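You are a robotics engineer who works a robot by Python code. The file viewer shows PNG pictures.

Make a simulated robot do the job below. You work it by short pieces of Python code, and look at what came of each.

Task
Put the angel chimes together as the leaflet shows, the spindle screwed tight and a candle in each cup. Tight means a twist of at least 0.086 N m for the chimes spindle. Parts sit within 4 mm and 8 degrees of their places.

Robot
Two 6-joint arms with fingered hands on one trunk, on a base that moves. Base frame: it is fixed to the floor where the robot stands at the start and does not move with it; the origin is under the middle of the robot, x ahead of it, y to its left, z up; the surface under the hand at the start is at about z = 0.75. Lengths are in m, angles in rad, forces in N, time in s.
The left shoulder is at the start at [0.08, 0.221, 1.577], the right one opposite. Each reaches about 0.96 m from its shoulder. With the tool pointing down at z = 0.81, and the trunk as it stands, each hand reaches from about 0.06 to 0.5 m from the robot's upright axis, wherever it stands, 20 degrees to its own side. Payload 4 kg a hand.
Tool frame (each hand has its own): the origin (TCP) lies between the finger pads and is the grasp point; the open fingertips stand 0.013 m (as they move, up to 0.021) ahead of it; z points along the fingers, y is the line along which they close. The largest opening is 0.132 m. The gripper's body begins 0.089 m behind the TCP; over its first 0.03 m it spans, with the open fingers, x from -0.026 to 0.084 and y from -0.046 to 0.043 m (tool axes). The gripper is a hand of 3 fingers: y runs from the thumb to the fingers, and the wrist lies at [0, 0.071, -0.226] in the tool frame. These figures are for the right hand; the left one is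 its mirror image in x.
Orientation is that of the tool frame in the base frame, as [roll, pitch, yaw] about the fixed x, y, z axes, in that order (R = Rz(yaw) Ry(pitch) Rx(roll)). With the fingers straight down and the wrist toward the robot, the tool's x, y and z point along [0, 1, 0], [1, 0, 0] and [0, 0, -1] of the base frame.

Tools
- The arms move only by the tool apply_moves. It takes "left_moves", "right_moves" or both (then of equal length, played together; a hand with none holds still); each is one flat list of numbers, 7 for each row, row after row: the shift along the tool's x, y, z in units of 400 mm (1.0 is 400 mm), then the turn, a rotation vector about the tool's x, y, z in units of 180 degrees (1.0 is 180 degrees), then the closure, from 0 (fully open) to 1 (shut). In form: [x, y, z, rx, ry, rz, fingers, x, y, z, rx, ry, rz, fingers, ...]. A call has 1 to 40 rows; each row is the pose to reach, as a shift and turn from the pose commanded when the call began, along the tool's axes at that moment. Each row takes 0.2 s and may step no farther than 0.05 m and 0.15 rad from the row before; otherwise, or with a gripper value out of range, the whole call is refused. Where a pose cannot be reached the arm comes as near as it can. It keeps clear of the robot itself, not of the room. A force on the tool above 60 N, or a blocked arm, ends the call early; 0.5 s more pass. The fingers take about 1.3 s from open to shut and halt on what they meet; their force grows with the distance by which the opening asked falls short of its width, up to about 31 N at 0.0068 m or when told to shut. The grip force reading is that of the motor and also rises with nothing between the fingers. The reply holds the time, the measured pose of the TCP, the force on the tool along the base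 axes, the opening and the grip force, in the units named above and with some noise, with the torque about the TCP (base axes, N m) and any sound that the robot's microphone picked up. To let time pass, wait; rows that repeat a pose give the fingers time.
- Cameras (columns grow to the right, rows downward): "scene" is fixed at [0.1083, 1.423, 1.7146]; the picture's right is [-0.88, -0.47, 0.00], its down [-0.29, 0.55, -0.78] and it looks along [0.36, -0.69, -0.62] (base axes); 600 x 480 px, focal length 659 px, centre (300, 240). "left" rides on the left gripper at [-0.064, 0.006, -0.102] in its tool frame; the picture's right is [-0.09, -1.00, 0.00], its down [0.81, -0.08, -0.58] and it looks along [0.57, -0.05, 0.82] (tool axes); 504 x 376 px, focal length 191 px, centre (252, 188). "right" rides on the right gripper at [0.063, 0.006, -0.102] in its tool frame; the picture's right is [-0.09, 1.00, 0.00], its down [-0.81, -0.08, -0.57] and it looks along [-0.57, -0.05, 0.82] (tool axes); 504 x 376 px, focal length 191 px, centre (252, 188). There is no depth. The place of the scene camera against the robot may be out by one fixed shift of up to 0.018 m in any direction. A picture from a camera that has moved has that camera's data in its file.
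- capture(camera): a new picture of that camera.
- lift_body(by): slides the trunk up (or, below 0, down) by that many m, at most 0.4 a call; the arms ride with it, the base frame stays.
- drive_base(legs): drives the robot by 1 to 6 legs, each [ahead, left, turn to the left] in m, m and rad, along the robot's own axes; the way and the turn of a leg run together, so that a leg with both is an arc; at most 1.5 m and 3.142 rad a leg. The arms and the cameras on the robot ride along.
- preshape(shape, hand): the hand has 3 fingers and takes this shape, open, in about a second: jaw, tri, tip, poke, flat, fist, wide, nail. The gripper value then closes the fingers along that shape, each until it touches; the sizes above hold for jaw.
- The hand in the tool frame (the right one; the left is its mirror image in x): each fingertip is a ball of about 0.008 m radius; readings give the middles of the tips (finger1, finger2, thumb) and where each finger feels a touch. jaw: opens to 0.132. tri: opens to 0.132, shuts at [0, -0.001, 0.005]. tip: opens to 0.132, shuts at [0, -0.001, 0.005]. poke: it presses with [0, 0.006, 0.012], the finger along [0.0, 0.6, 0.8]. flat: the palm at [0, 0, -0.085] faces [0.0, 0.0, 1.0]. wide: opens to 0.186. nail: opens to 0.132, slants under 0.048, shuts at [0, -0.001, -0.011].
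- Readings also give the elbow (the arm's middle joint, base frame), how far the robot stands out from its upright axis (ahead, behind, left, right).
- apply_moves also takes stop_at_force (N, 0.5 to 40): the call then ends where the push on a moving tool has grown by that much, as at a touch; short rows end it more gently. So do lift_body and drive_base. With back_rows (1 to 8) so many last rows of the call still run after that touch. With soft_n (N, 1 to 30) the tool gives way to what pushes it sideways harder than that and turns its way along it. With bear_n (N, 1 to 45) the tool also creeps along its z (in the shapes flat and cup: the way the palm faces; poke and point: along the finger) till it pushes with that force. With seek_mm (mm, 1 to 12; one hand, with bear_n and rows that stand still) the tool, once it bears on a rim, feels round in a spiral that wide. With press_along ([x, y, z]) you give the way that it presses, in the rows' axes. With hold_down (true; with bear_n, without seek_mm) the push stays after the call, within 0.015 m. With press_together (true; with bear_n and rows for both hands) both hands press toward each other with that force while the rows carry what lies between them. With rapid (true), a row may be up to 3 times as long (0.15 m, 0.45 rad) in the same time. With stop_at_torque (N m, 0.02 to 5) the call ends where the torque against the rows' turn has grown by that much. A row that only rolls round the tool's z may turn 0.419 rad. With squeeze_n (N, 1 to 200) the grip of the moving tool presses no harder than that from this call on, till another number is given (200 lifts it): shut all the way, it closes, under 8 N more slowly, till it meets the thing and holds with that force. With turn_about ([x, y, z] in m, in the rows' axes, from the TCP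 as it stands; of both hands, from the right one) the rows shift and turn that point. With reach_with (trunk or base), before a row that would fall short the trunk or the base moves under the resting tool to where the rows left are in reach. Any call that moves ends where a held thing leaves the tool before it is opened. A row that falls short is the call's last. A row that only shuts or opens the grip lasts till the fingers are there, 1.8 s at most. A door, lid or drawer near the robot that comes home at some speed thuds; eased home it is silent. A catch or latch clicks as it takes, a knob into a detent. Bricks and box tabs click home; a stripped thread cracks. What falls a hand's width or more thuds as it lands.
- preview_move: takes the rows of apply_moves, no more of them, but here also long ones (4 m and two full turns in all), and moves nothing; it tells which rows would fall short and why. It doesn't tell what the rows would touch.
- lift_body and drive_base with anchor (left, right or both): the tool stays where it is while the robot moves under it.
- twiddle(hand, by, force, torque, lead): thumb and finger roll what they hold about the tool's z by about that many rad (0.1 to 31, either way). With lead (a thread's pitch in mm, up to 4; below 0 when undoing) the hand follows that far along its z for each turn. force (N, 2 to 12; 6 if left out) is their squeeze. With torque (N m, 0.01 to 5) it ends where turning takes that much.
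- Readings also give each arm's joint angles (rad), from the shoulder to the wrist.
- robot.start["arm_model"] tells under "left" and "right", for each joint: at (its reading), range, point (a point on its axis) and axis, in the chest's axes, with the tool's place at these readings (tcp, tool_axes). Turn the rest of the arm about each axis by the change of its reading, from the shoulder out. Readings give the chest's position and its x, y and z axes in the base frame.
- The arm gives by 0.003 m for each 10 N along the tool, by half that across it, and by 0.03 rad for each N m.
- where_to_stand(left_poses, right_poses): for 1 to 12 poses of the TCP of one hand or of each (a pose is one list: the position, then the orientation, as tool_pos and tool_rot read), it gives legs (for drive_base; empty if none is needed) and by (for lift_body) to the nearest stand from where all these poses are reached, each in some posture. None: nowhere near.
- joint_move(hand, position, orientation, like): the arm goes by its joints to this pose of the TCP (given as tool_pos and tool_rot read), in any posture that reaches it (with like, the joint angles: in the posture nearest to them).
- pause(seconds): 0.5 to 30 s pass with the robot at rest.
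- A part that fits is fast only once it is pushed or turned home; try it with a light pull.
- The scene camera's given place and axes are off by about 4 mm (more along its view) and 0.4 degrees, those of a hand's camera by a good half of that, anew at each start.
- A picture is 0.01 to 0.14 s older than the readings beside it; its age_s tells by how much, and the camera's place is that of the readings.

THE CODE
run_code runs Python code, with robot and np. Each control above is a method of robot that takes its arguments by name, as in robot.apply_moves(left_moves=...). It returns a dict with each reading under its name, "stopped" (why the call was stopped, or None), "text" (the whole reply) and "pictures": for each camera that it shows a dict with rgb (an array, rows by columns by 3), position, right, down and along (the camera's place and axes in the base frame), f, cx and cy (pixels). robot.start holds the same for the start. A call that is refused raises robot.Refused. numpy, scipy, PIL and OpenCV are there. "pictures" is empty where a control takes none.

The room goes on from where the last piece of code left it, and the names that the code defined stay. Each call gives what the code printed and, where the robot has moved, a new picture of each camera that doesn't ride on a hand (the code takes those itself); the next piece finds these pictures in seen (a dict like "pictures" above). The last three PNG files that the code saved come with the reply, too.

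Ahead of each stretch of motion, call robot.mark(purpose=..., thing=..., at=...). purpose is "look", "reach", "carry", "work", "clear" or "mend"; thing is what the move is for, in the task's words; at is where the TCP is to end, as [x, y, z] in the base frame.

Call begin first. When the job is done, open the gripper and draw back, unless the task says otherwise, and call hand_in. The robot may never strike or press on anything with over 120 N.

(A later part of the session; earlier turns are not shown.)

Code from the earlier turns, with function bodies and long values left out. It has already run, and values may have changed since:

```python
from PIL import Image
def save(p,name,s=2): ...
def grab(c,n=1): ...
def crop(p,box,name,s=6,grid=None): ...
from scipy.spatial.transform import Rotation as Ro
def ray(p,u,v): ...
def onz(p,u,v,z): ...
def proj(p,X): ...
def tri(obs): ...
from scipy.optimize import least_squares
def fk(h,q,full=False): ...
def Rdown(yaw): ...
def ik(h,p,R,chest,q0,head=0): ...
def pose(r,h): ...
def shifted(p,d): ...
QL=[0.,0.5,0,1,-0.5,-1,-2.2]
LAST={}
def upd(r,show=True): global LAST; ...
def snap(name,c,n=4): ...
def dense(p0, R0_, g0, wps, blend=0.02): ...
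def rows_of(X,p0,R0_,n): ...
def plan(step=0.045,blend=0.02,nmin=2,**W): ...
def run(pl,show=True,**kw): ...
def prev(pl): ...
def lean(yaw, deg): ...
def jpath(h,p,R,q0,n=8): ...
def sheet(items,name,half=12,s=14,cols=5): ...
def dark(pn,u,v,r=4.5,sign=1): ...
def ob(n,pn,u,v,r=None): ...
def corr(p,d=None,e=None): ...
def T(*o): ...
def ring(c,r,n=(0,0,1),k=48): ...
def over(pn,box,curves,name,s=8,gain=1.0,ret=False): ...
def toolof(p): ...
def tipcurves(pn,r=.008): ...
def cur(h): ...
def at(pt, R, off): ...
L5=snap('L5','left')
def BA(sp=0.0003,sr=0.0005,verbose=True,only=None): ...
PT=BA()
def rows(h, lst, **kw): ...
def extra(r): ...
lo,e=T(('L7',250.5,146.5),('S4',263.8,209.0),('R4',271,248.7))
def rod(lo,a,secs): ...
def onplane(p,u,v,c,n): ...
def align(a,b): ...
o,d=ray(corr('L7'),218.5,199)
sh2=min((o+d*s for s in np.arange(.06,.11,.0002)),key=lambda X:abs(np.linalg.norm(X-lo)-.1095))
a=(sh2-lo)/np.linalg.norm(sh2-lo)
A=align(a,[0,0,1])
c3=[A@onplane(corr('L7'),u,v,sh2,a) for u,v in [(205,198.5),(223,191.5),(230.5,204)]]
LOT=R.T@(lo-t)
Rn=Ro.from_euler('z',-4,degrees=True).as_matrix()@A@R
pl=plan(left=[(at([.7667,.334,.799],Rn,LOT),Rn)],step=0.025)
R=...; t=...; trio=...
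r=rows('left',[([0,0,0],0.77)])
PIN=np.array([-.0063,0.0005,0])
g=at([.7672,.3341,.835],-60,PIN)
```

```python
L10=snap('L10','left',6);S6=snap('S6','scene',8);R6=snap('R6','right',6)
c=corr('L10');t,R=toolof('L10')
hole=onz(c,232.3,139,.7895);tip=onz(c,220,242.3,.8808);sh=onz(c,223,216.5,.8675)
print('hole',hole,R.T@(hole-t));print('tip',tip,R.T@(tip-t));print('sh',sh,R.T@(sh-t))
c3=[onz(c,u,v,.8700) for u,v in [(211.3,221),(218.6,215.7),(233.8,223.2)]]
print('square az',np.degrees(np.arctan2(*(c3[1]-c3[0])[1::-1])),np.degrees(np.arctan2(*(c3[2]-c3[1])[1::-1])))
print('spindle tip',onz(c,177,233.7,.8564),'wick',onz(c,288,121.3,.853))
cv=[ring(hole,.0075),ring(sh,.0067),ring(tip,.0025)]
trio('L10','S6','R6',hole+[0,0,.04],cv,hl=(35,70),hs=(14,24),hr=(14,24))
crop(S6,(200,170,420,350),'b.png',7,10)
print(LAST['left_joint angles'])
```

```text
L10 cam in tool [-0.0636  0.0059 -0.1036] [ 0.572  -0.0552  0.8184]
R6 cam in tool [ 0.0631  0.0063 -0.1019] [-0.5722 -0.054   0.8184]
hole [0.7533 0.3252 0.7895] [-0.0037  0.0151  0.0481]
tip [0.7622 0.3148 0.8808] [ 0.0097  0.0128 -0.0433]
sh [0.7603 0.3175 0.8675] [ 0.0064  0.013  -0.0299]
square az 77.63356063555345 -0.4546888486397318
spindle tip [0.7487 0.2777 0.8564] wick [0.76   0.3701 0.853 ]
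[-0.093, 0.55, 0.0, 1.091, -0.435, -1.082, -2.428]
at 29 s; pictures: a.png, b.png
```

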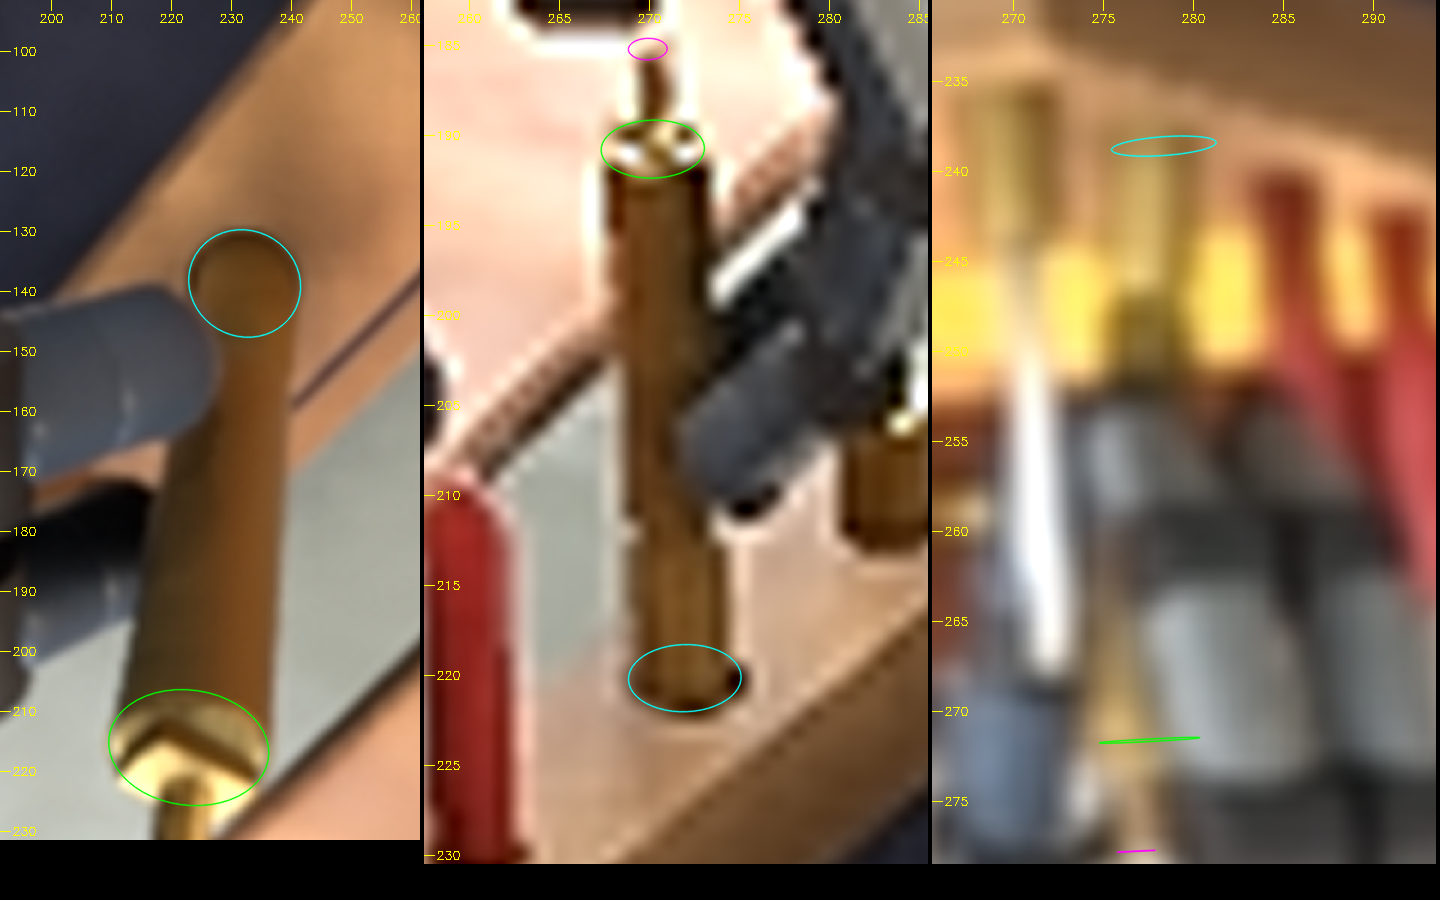

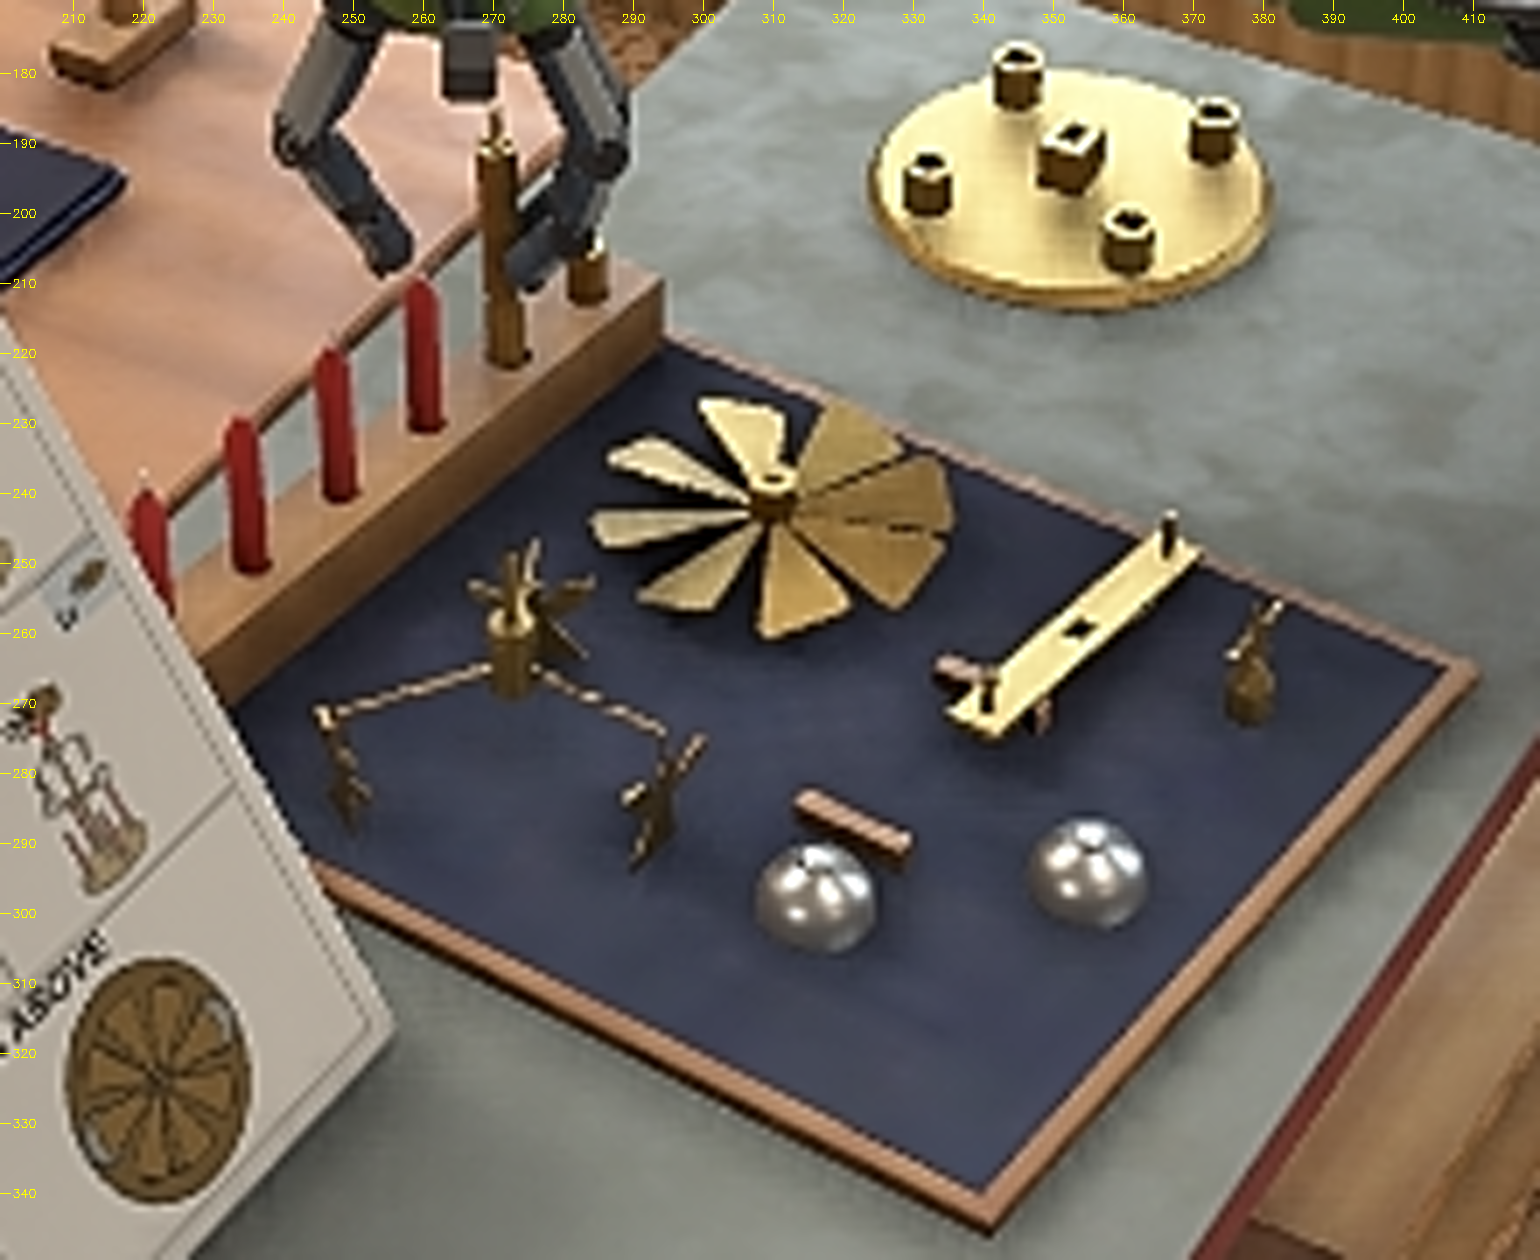

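```python
extra(LAST)
print('bar hole',[onz(corr('L3'),u,v,.769)[:2] for u,v in [(165.2,60.2),(173.3,60),(175,67),(166.8,66.8)]])
tip,e=T(('L10',220,242.3),('S6',270.1,185.8),('R6',276.8,277.5));print(tip,e)
tip=onz(c,220,242.3,.880);sh=onz(c,223,216.5,.8665)
a=tip-onz(c,232.3,139.8,.7895);a/=np.linalg.norm(a);print('axis',a)
c3=[onplane(c,u,v,sh+a*.003,a) for u,v in [(211.3,221.3),(218.6,216),(233.8,223.4)]]
for i in (0,1):
    d=c3[i+1]-c3[i];print('edge',np.linalg.norm(d),np.degrees(np.arctan2(d[1],d[0])))
crop(L10,(205,203,241,235),'a.png',28,5);crop(L5,(228,195,264,227),'b.png',28,5)
ch=np.array(LAST['chest position'])
for y in (5,0,-10):
    Rg=align(np.array([0,0,1.]),a)@Rdown(y)
    print(y,'tilted',ik('left',at(tip-a*.017,Rg,PIN),Rg,ch,QL)[1:],'upright',ik('left',at(tip-a*.017,y,PIN),Rdown(y),ch,QL)[1:],'place',ik('left',(.644,.096,.87),Rdown(y-87),ch,QL)[1:])
```

```text
left_fingertips [[-0.0123, 0.0219, 0.0048], [0.0125, 0.0239, 0.0057], [-0.0003, -0.0241, 0.0037]]
   right_fingertips [[0.0129, 0.0738, 0.0045], [-0.0122, 0.0744, 0.0051], [-0.0008, -0.0755, 0.004]]
   left joints allow a turn about the tool's z of [0.349, -1.222]
bar hole [array([0.5393, 0.3413]), array([0.5407, 0.3505]), array([0.5474, 0.3498]), array([0.5457, 0.3405])]
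[0.7621 0.3146 0.88  ] [[-0.1, -1.3], [-0.1, -0.3], [0.0, -0.1]]
axis [ 0.0989 -0.1182  0.9881]
edge 0.005960250547773005 80.90820391565111
edge 0.009328026627098482 -6.039044318588137
5 tilted (np.float64(0.011362875135159243), np.float64(0.17649655364094813)) upright (np.float64(2.5681065626653453e-10), np.float64(0.37902795225109664)) place (np.float64(2.65435650999406e-13), np.float64(0.5396125923821544))
0 tilted (np.float64(0.007779148574886587), np.float64(0.17649301397159908)) upright (np.float64(1.4703611225687544e-13), np.float64(0.4035173355080981)) place (np.float64(5.330515784021706e-14), np.float64(0.4473303621052769))
-10 tilted (np.float64(0.0002890492042950235), np.float64(0.1765812514753441)) upright (np.float64(9.005345218161031e-12), np.float64(0.46804664042323285)) place (np.float64(1.860456376120226e-08), np.float64(0.25400592360012153))
at 29 s; pictures: a.png, b.png
```

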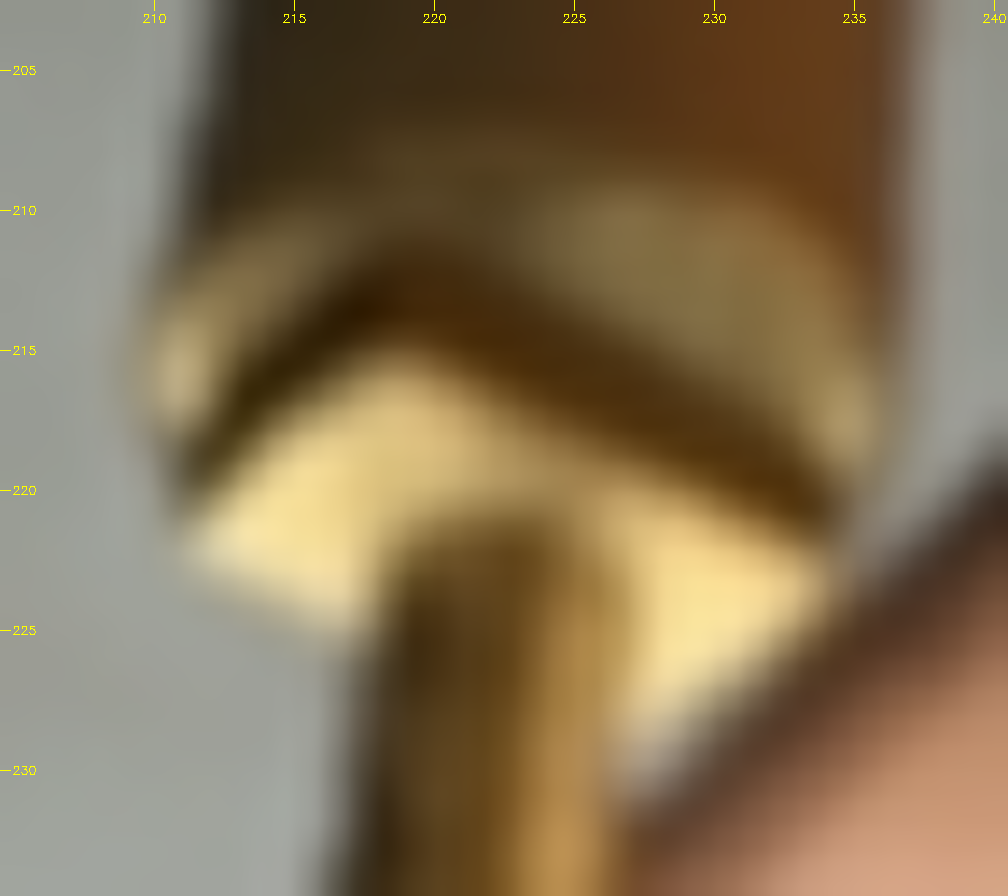

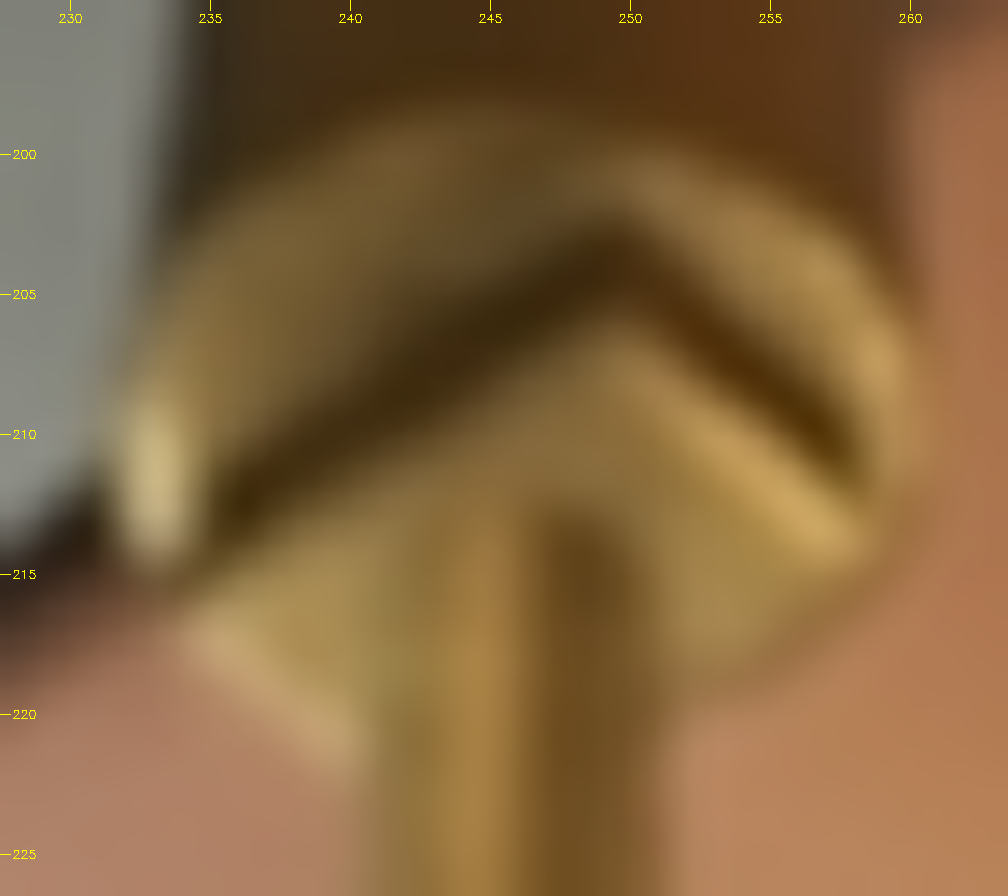

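```python
PIN2=np.array([.0063,0.0005,0.004])
pa=lambda z: tip+a*(z-tip[2])/a[2]
g=at(pa(.860),-5,PIN2)
robot.mark(purpose='reach',thing='chimes post',at=g.tolist())
w1=at(pa(.868),-57,[.003,.004,.004])
pl=plan(left=[(w1,-57,.79),(at(pa(.869),-12,PIN2),-12,.8),(g,-5,0.8)],step=0.035,blend=0.01);r=prev(pl)
if 'every row' in r['text']:
    r=run(pl);extra(r);print(cur('left')[0],g)
    L11=snap('L11','left');S7=snap('S7','scene',4)
    over('L11',(170,90,340,250),tipcurves('L11')+[ring(pa(z),.0067,a) for z in (.7895,.8665)]+[ring(tip,.0025,a)],'a.png',7,1.3)
```

```text
[14] every row is in reach
left fingertips at the last pose, as now bent (base frame): [[0.74, 0.297, 0.858], [0.764, 0.293, 0.857], [0.756, 0.342, 0.859]]
t 32.7 stopped: None
  left [0.7551, 0.3185, 0.8635] [179.97  -0.17  -5.1 ] F [0.6, 0.0, -0.5] M [0.0, -0.03, 0.0] gap 0.0269 g 0.0
  right [0.5527, -0.0264, 0.821] [ 179.51   29.97 -125.36] F [-0.2, 0.6, 0.0] M [0.01, -0.02, 0.01] gap 0.1318 g 0.0
   left_fingertips [[-0.0123, 0.0219, 0.0048], [0.0121, 0.0225, 0.0055], [0.0, -0.0219, 0.0038]]
   right_fingertips [[0.0129, 0.0738, 0.0045], [-0.0122, 0.0744, 0.0051], [-0.0008, -0.0755, 0.004]]
   left joints allow a turn about the tool's z of [1.396, -0.524]
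[0.7541 0.3173 0.8633] [0.7544 0.3173 0.864 ]
L11 cam in tool [-0.0647  0.0071 -0.1022] [ 0.572  -0.0521  0.8186]
at 33 s; pictures: scene, a.png
```

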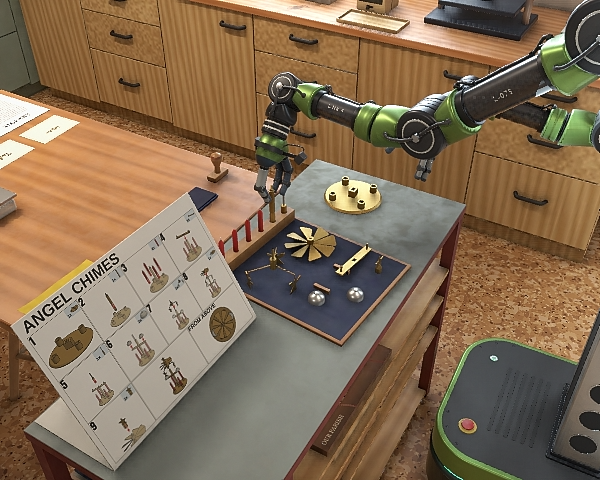

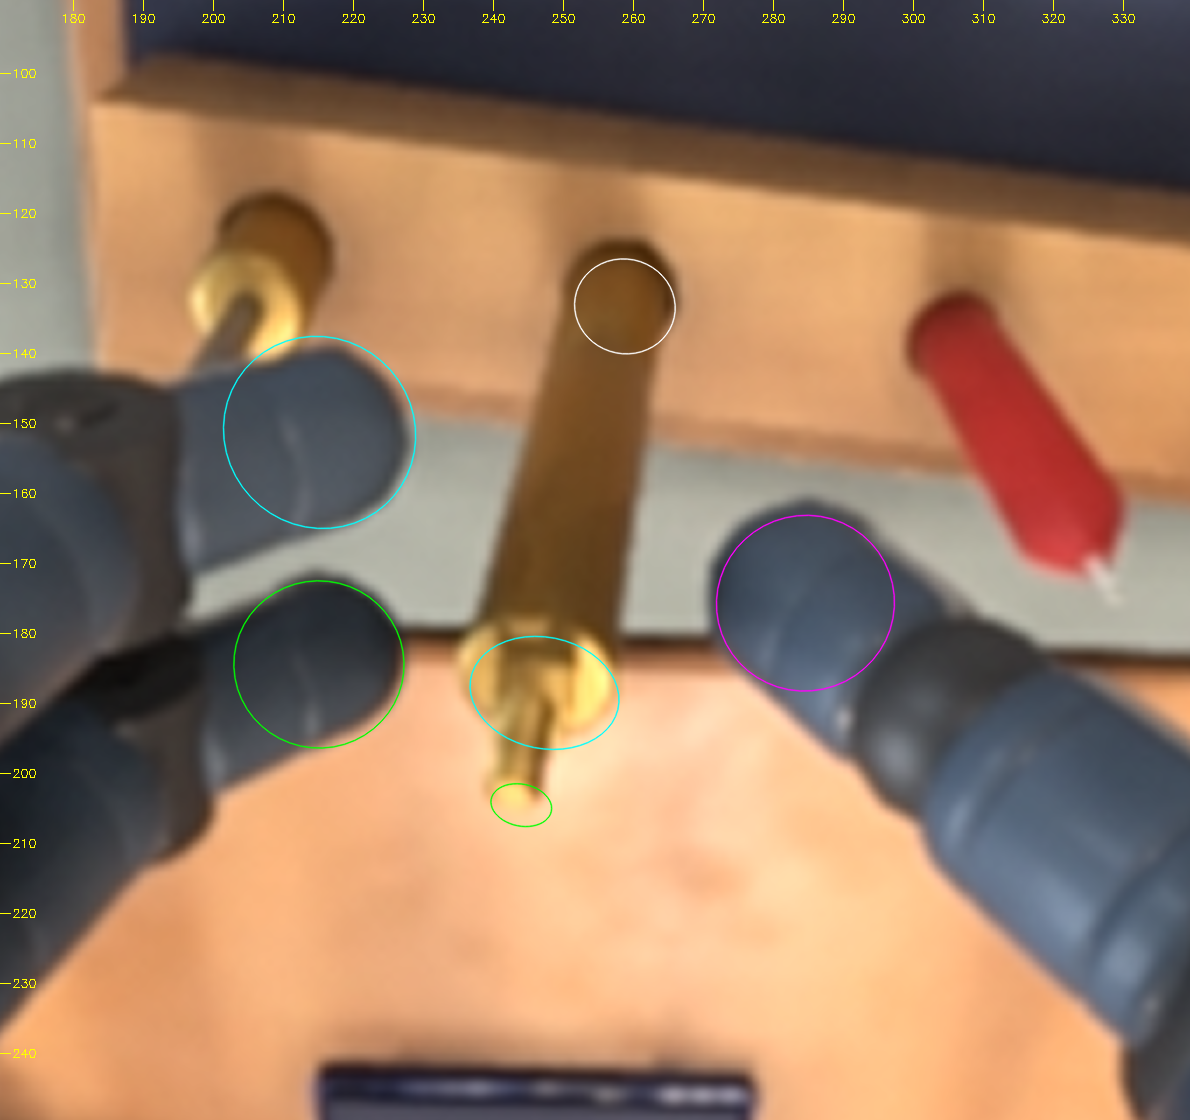

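```python
r=rows('left',[([-.0006,-.0003,0],0.86),([-.0006,-.0003,0],1.0)],squeeze_n=12);extra(r)
L12=snap('L12','left')
over('L12',(170,90,340,250),tipcurves('L12'),'a.png',7,1.3)
```

```text
t 34.9 stopped: None
  left [0.7541, 0.3169, 0.8632] [179.85  -0.17  -5.16] F [0.5, -0.1, -0.9] M [0.0, 0.01, 0.0] gap 0.0047 g 12.3
  right [0.5527, -0.0264, 0.8209] [ 179.51   29.97 -125.36] F [0.5, -0.3, -0.7] M [0.01, -0.01, 0.0] gap 0.1318 g 0.0
   left_fingertips [[-0.0119, 0.006, 0.0051], [0.0123, 0.0131, 0.0062], [0.0001, -0.0112, 0.0036]]
   left_touch [None, [0.0094, 0.0064, 0.0049], [0.0029, -0.0057, 0.0046]]
   right_fingertips [[0.0129, 0.0738, 0.0045], [-0.0122, 0.0744, 0.0051], [-0.0008, -0.0755, 0.004]]
   left joints allow a turn about the tool's z of [1.396, -0.524]
L12 cam in tool [-0.0654  0.0049 -0.1028] [ 0.5716 -0.0534  0.8188]
at 35 s; pictures: scene, a.png
```

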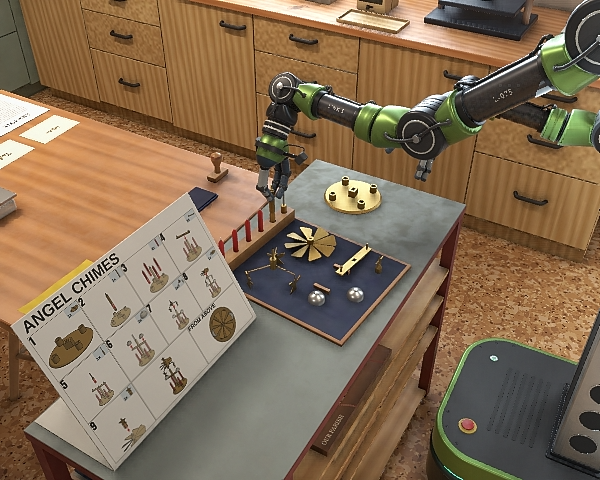

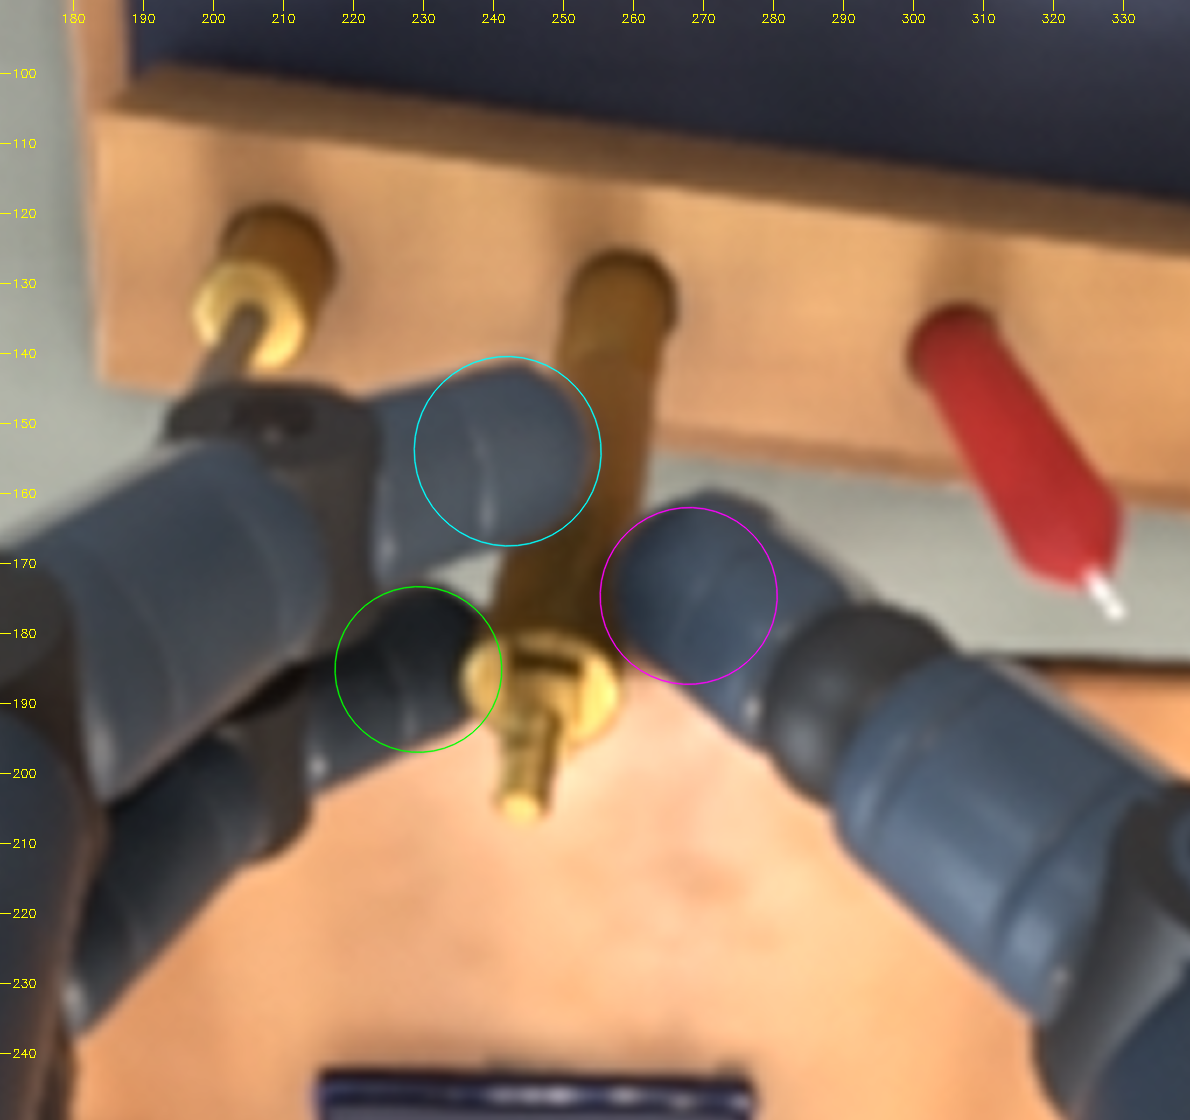

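```python
robot.mark(purpose='carry',thing='chimes post',at=[0.644,0.09,0.86])
p0,R0_=cur('left')
r=run(plan(left=[(p0+a*.035,R0_),(p0+a*.04+[-.025,-.005,.025],R0_)],step=0.016,blend=0.012));extra(r)
L13=snap('L13','left');S8=snap('S8','scene',6);R7=snap('R7','right')
t12,R12=toolof('L12');t,R=toolof('L13')
AT=R12.T@a;TIPT=R12.T@(onz(corr('L12'),244,204.7,.880)-t12);LOT=TIPT-AT*.1225
print(AT,TIPT,LOT)
def postcv(t,R): return rod(t+R@LOT,R@AT,[(0,.005),(.02,.006),(.052,.0067),(.109,.0067),(.1225,.0025)])
trio('L13','S8','R7',t+R@(LOT+AT*.06),postcv(t,R),hl=(35,56),hs=(14,30),hr=(14,36))
```

```text
t 36.9 stopped: None
  left [0.7322, 0.307, 0.9276] [179.85  -0.17  -5.16] F [-0.9, 0.3, -1.6] M [-0.03, 0.03, 0.01] gap 0.0056 g 11.9
  right [0.5528, -0.0264, 0.8209] [ 179.51   29.97 -125.36] F [-1.0, -0.8, 0.4] M [0.02, 0.04, -0.01] gap 0.1318 g 0.2
   left_fingertips [[-0.012, 0.0011, 0.0025], [0.0123, 0.0131, 0.0062], [0.0002, -0.0102, 0.0027]]
   left_touch [None, [0.0089, 0.0076, 0.0054], [0.0031, -0.0057, 0.0043]]
   right_fingertips [[0.0129, 0.0738, 0.0045], [-0.0122, 0.0744, 0.0051], [-0.0008, -0.0755, 0.004]]
   left joints allow a turn about the tool's z of [1.396, -0.349]
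L13 cam in tool [-0.064   0.0052 -0.1034] [ 0.5726 -0.0554  0.818 ]
R7 cam in tool [ 0.063   0.0063 -0.1019] [-0.5722 -0.054   0.8183]
[ 0.1097  0.112  -0.9876] [ 0.0092  0.0027 -0.0165] [-0.0042 -0.011   0.1045]
at 37 s; pictures: scene, a.png
```

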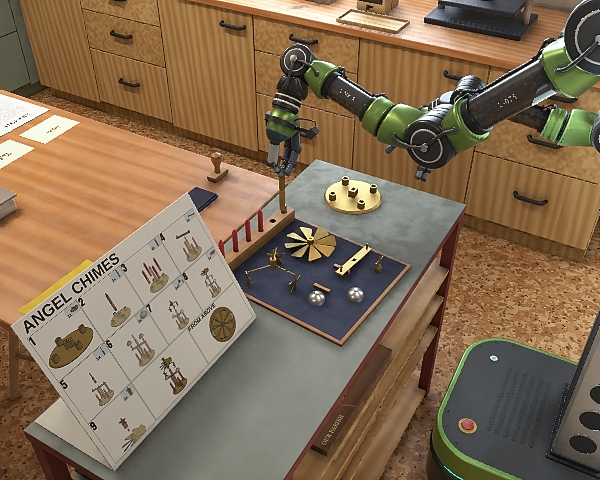

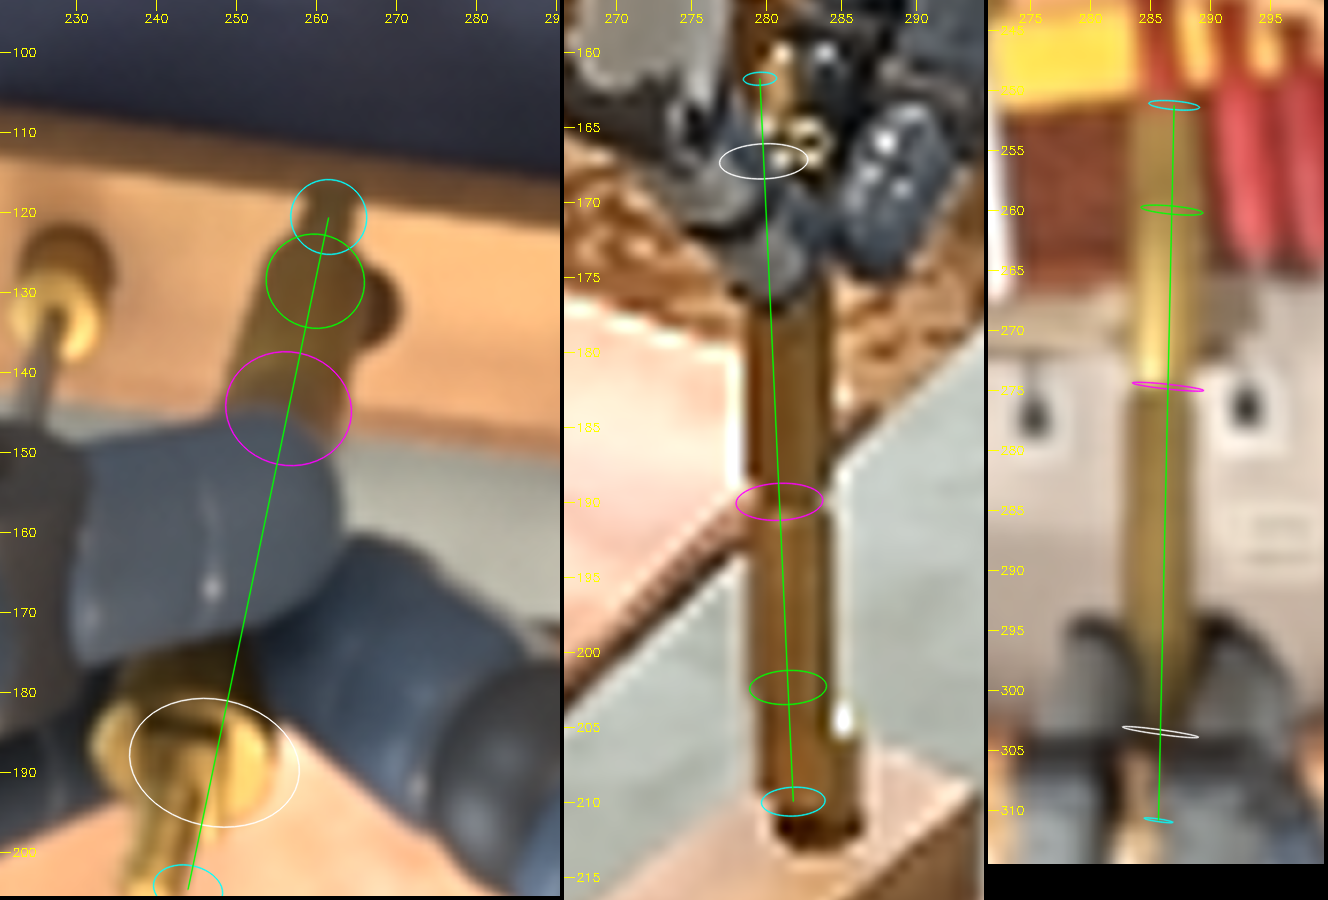

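```python
def fitrod(obs,lines,x0,ref):
    # obs: (pic,s,u,v) points on the axis s m above the lower end; lines: (pic,u,v) points anywhere on the axis. Result in the tool frame of picture ref
    t,R=toolof(ref)
    def f(x):
        lo=t+R@x[:3];ax=R@np.array([x[3],x[4],-1]);ax/=np.linalg.norm(ax);e=[]
        for pn,s,u,v in obs: e+=list(proj(corr(pn),lo+ax*s)-[u,v])
        for pn,u,v in lines:
            A_,B_=proj(corr(pn),np.array([lo,lo+ax*.05]));d=(B_-A_)/np.linalg.norm(B_-A_);e.append(d[0]*(v-A_[1])-d[1]*(u-A_[0]))
        return np.array(e)
    s=least_squares(f,x0,x_scale=[1e-3]*3+[1e-2]*2);ax=np.array([s.x[3],s.x[4],-1]);print('res',s.fun.round(1))
    return s.x[:3],ax/np.linalg.norm(ax)
LOT,AT=fitrod([('L13',.1225,240.3,204.3),('L13',.109,243,187.5),('L13',0,261.7,120.7),('S8',.1225,281.3,160),('S8',.109,281.6,166)],[('R7',286.3,254),('R7',285.5,290),('S8',281.8,200)],np.r_[LOT,.11,.11],'L13')
print(LOT,AT,LOT+AT*.1)
def box(c,ax,u,a_,b_):
    u=u-ax*(u@ax);u/=np.linalg.norm(u);w=np.cross(ax,u)
    return np.array([c+u*i*a_/2+w*j*b_/2 for i,j in [(1,1),(1,-1),(-1,-1),(-1,1),(1,1)]])
def postcv(t,R,ang):
    lo=t+R@LOT;ax=R@AT;u=R@np.array([np.cos(np.radians(ang)),np.sin(np.radians(ang)),0])
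    return [box(lo,ax,u,.011,.006),ring(lo+ax*.02,.006,ax),box(lo+ax*.112,ax,u,.0092,.0062),ring(lo+ax*.109,.0067,ax),ring(lo+ax*.1225,.0025,ax)]
t,R=toolof('L13')
i1=over('L13',(226,174,260,212),postcv(t,R,0),'',22,1.3,True);i2=over('L13',(244,106,278,144),postcv(t,R,0),'',22,1.6,True)
i3=over('L13',(226,174,260,212),[],'',22,1.3,True);i4=over('L13',(244,106,278,144),[],'',22,1.6,True)
Image.fromarray(np.hstack([i1,i2])).save('a.png');Image.fromarray(np.hstack([i3,i4])).save('b.png')
```

```text
res [-0.8 -0.5  0.6  0.7 -0.4  0.3 -0.2  0.7 -0.4  0.2  0.8  1.1 -0. ]
[-0.0045 -0.0106  0.1022] [ 0.0928  0.1292 -0.9873] [0.0048 0.0023 0.0035]
at 37 s; pictures: a.png, b.png
```

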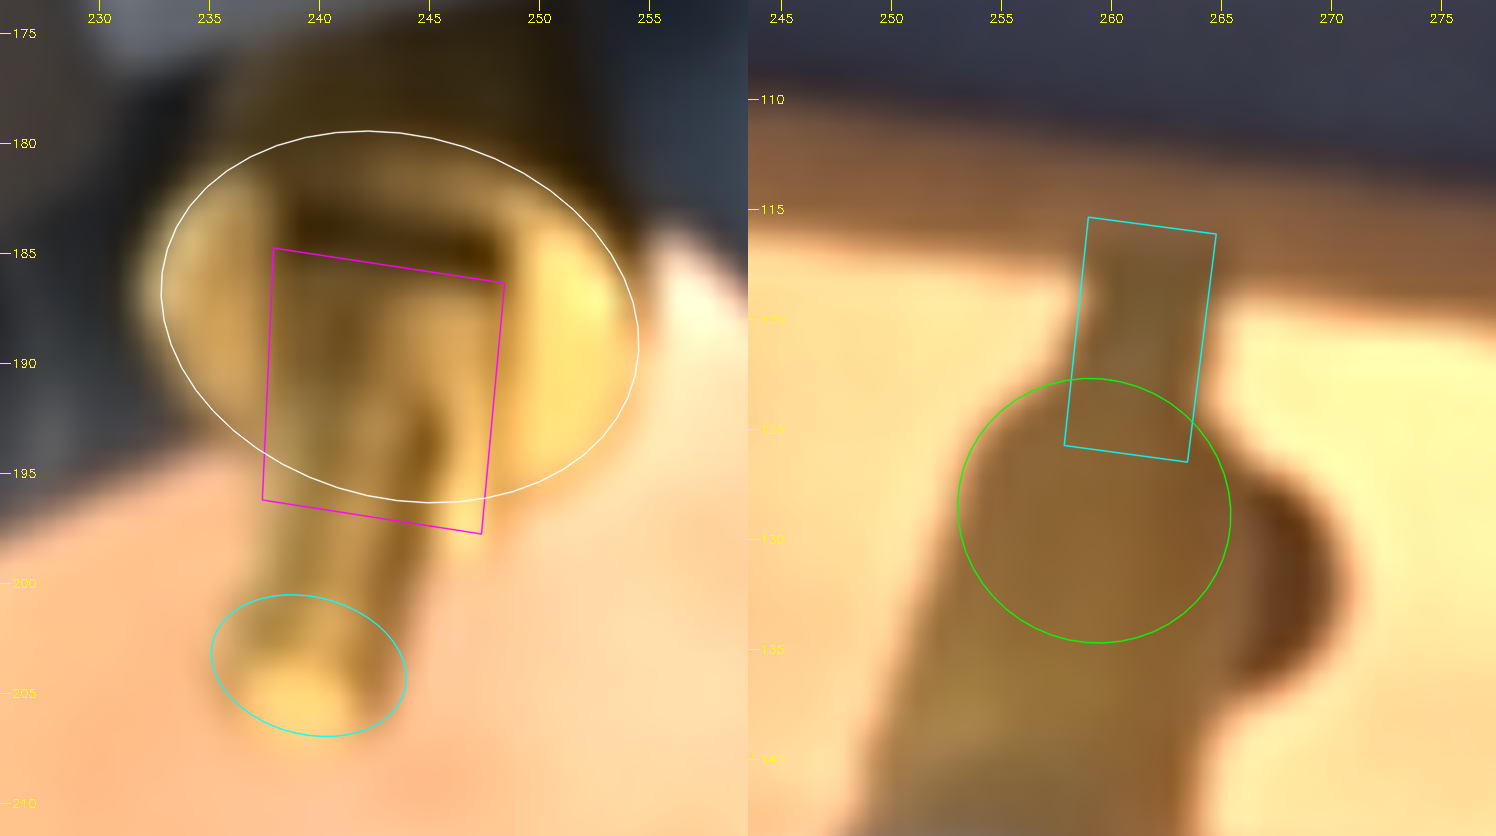

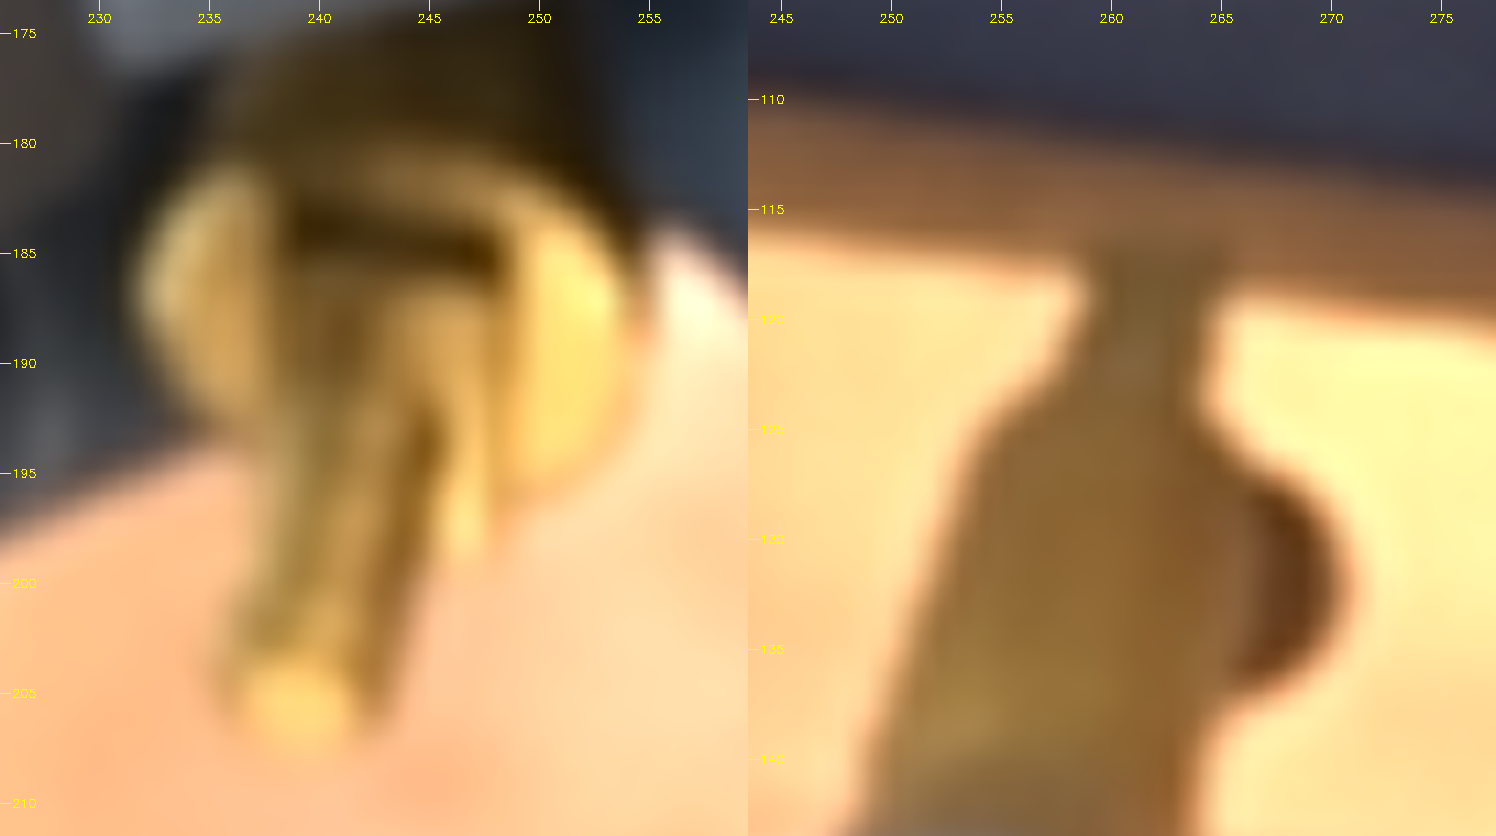

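```python
def Rfor(ax_t,u_t,az):
    # tool rotation that stands the held axis ax_t upright and points the held direction u_t at this azimuth
    u=np.array(u_t,float);u=u-ax_t*(u@ax_t);u/=np.linalg.norm(u)
    A=np.c_[u,np.cross(ax_t,u),ax_t];w=np.array([np.cos(np.radians(az)),np.sin(np.radians(az)),0])
    return np.c_[w,np.cross([0,0,1.],w),[0,0,1.]]@A.T
ANG=-2
Rp=Rfor(AT,[np.cos(np.radians(ANG)),np.sin(np.radians(ANG)),0],-89.65)
SLOT=PT['slot'].copy()
g=at(SLOT+[0,0,.012],Rp,LOT);print(g,ik('left',g,Rp,ch,QL),ik('left',g-[0,0,.035],Rp,ch,QL))
robot.mark(purpose='carry',thing='chimes post',at=(g-[0,0,.03]).tolist())
pl=plan(left=[(g+[0.005,0.015,.025],Rp),(g,Rp)],step=0.04);r=prev(pl)
if 'every row' in r['text']:
    r=run(pl);extra(r)
    L14=snap('L14','left',6);S9=snap('S9','scene',8);R8=snap('R8','right',6)
    t,R=toolof('L14');print(t+R@LOT,R@AT)
    sl=[box(SLOT,np.array([0,0,1.]),np.array([-.006,1,0]),.012,.0068),box(SLOT,np.array([0,0,1.]),np.array([-.006,1,0]),.0235,.018)]
    trio('L14','S9','R8',SLOT+[0,0,.06],postcv(t,R,ANG)+sl,hl=(35,56),hs=(12,30),hr=(18,56))
    over('L14',(240,100,290,150),postcv(t,R,ANG)[:2]+sl,'b.png',20,1.3)
```

```text
[0.6474 0.1004 0.8932] (array([-0.4397,  0.4177,  0.    ,  1.4768, -0.1454, -1.3407, -2.7099]), np.float64(1.6097027705904874e-10), np.float64(0.29210965813416223)) (array([-0.4399,  0.4012,  0.    ,  1.3991, -0.1494, -1.2475, -2.6953]), np.float64(2.513221869317912e-08), np.float64(0.3066679795664258))
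[19] every row is in reach
left fingertips at the last pose, as now bent (base frame): [[0.648, 0.112, 0.89], [0.634, 0.088, 0.89], [0.658, 0.1, 0.888]]
t 41.3 stopped: None
  left [0.6492, 0.1, 0.8919] [172.69  -5.44 -91.5 ] F [0.3, 0.4, -1.1] M [0.03, -0.01, 0.0] gap 0.004 g 11.8
  right [0.5527, -0.0266, 0.8209] [ 179.56   30.08 -125.31] F [0.5, -0.9, 1.6] M [-0.01, 0.02, 0.01] gap 0.1318 g 0.0
   left_fingertips [[-0.0117, -0.0001, 0.0015], [0.0123, 0.0122, 0.0066], [0.0005, -0.0107, 0.0039]]
   left_touch [None, [0.0091, 0.0083, 0.005], [0.0036, -0.0055, 0.0051]]
   right_fingertips [[0.0129, 0.0738, 0.0045], [-0.0122, 0.0744, 0.0051], [-0.0008, -0.0755, 0.004]]
   left joints allow a turn about the tool's z of [0.175, -1.396]
L14 cam in tool [-0.063   0.0082 -0.1033] [ 0.5725 -0.0514  0.8183]
R8 cam in tool [ 0.0629  0.0063 -0.102 ] [-0.5707 -0.054   0.8194]
[0.6441 0.0943 0.7905] [-0.0015  0.0011  1.    ]
at 41 s; pictures: scene, a.png, b.png
```

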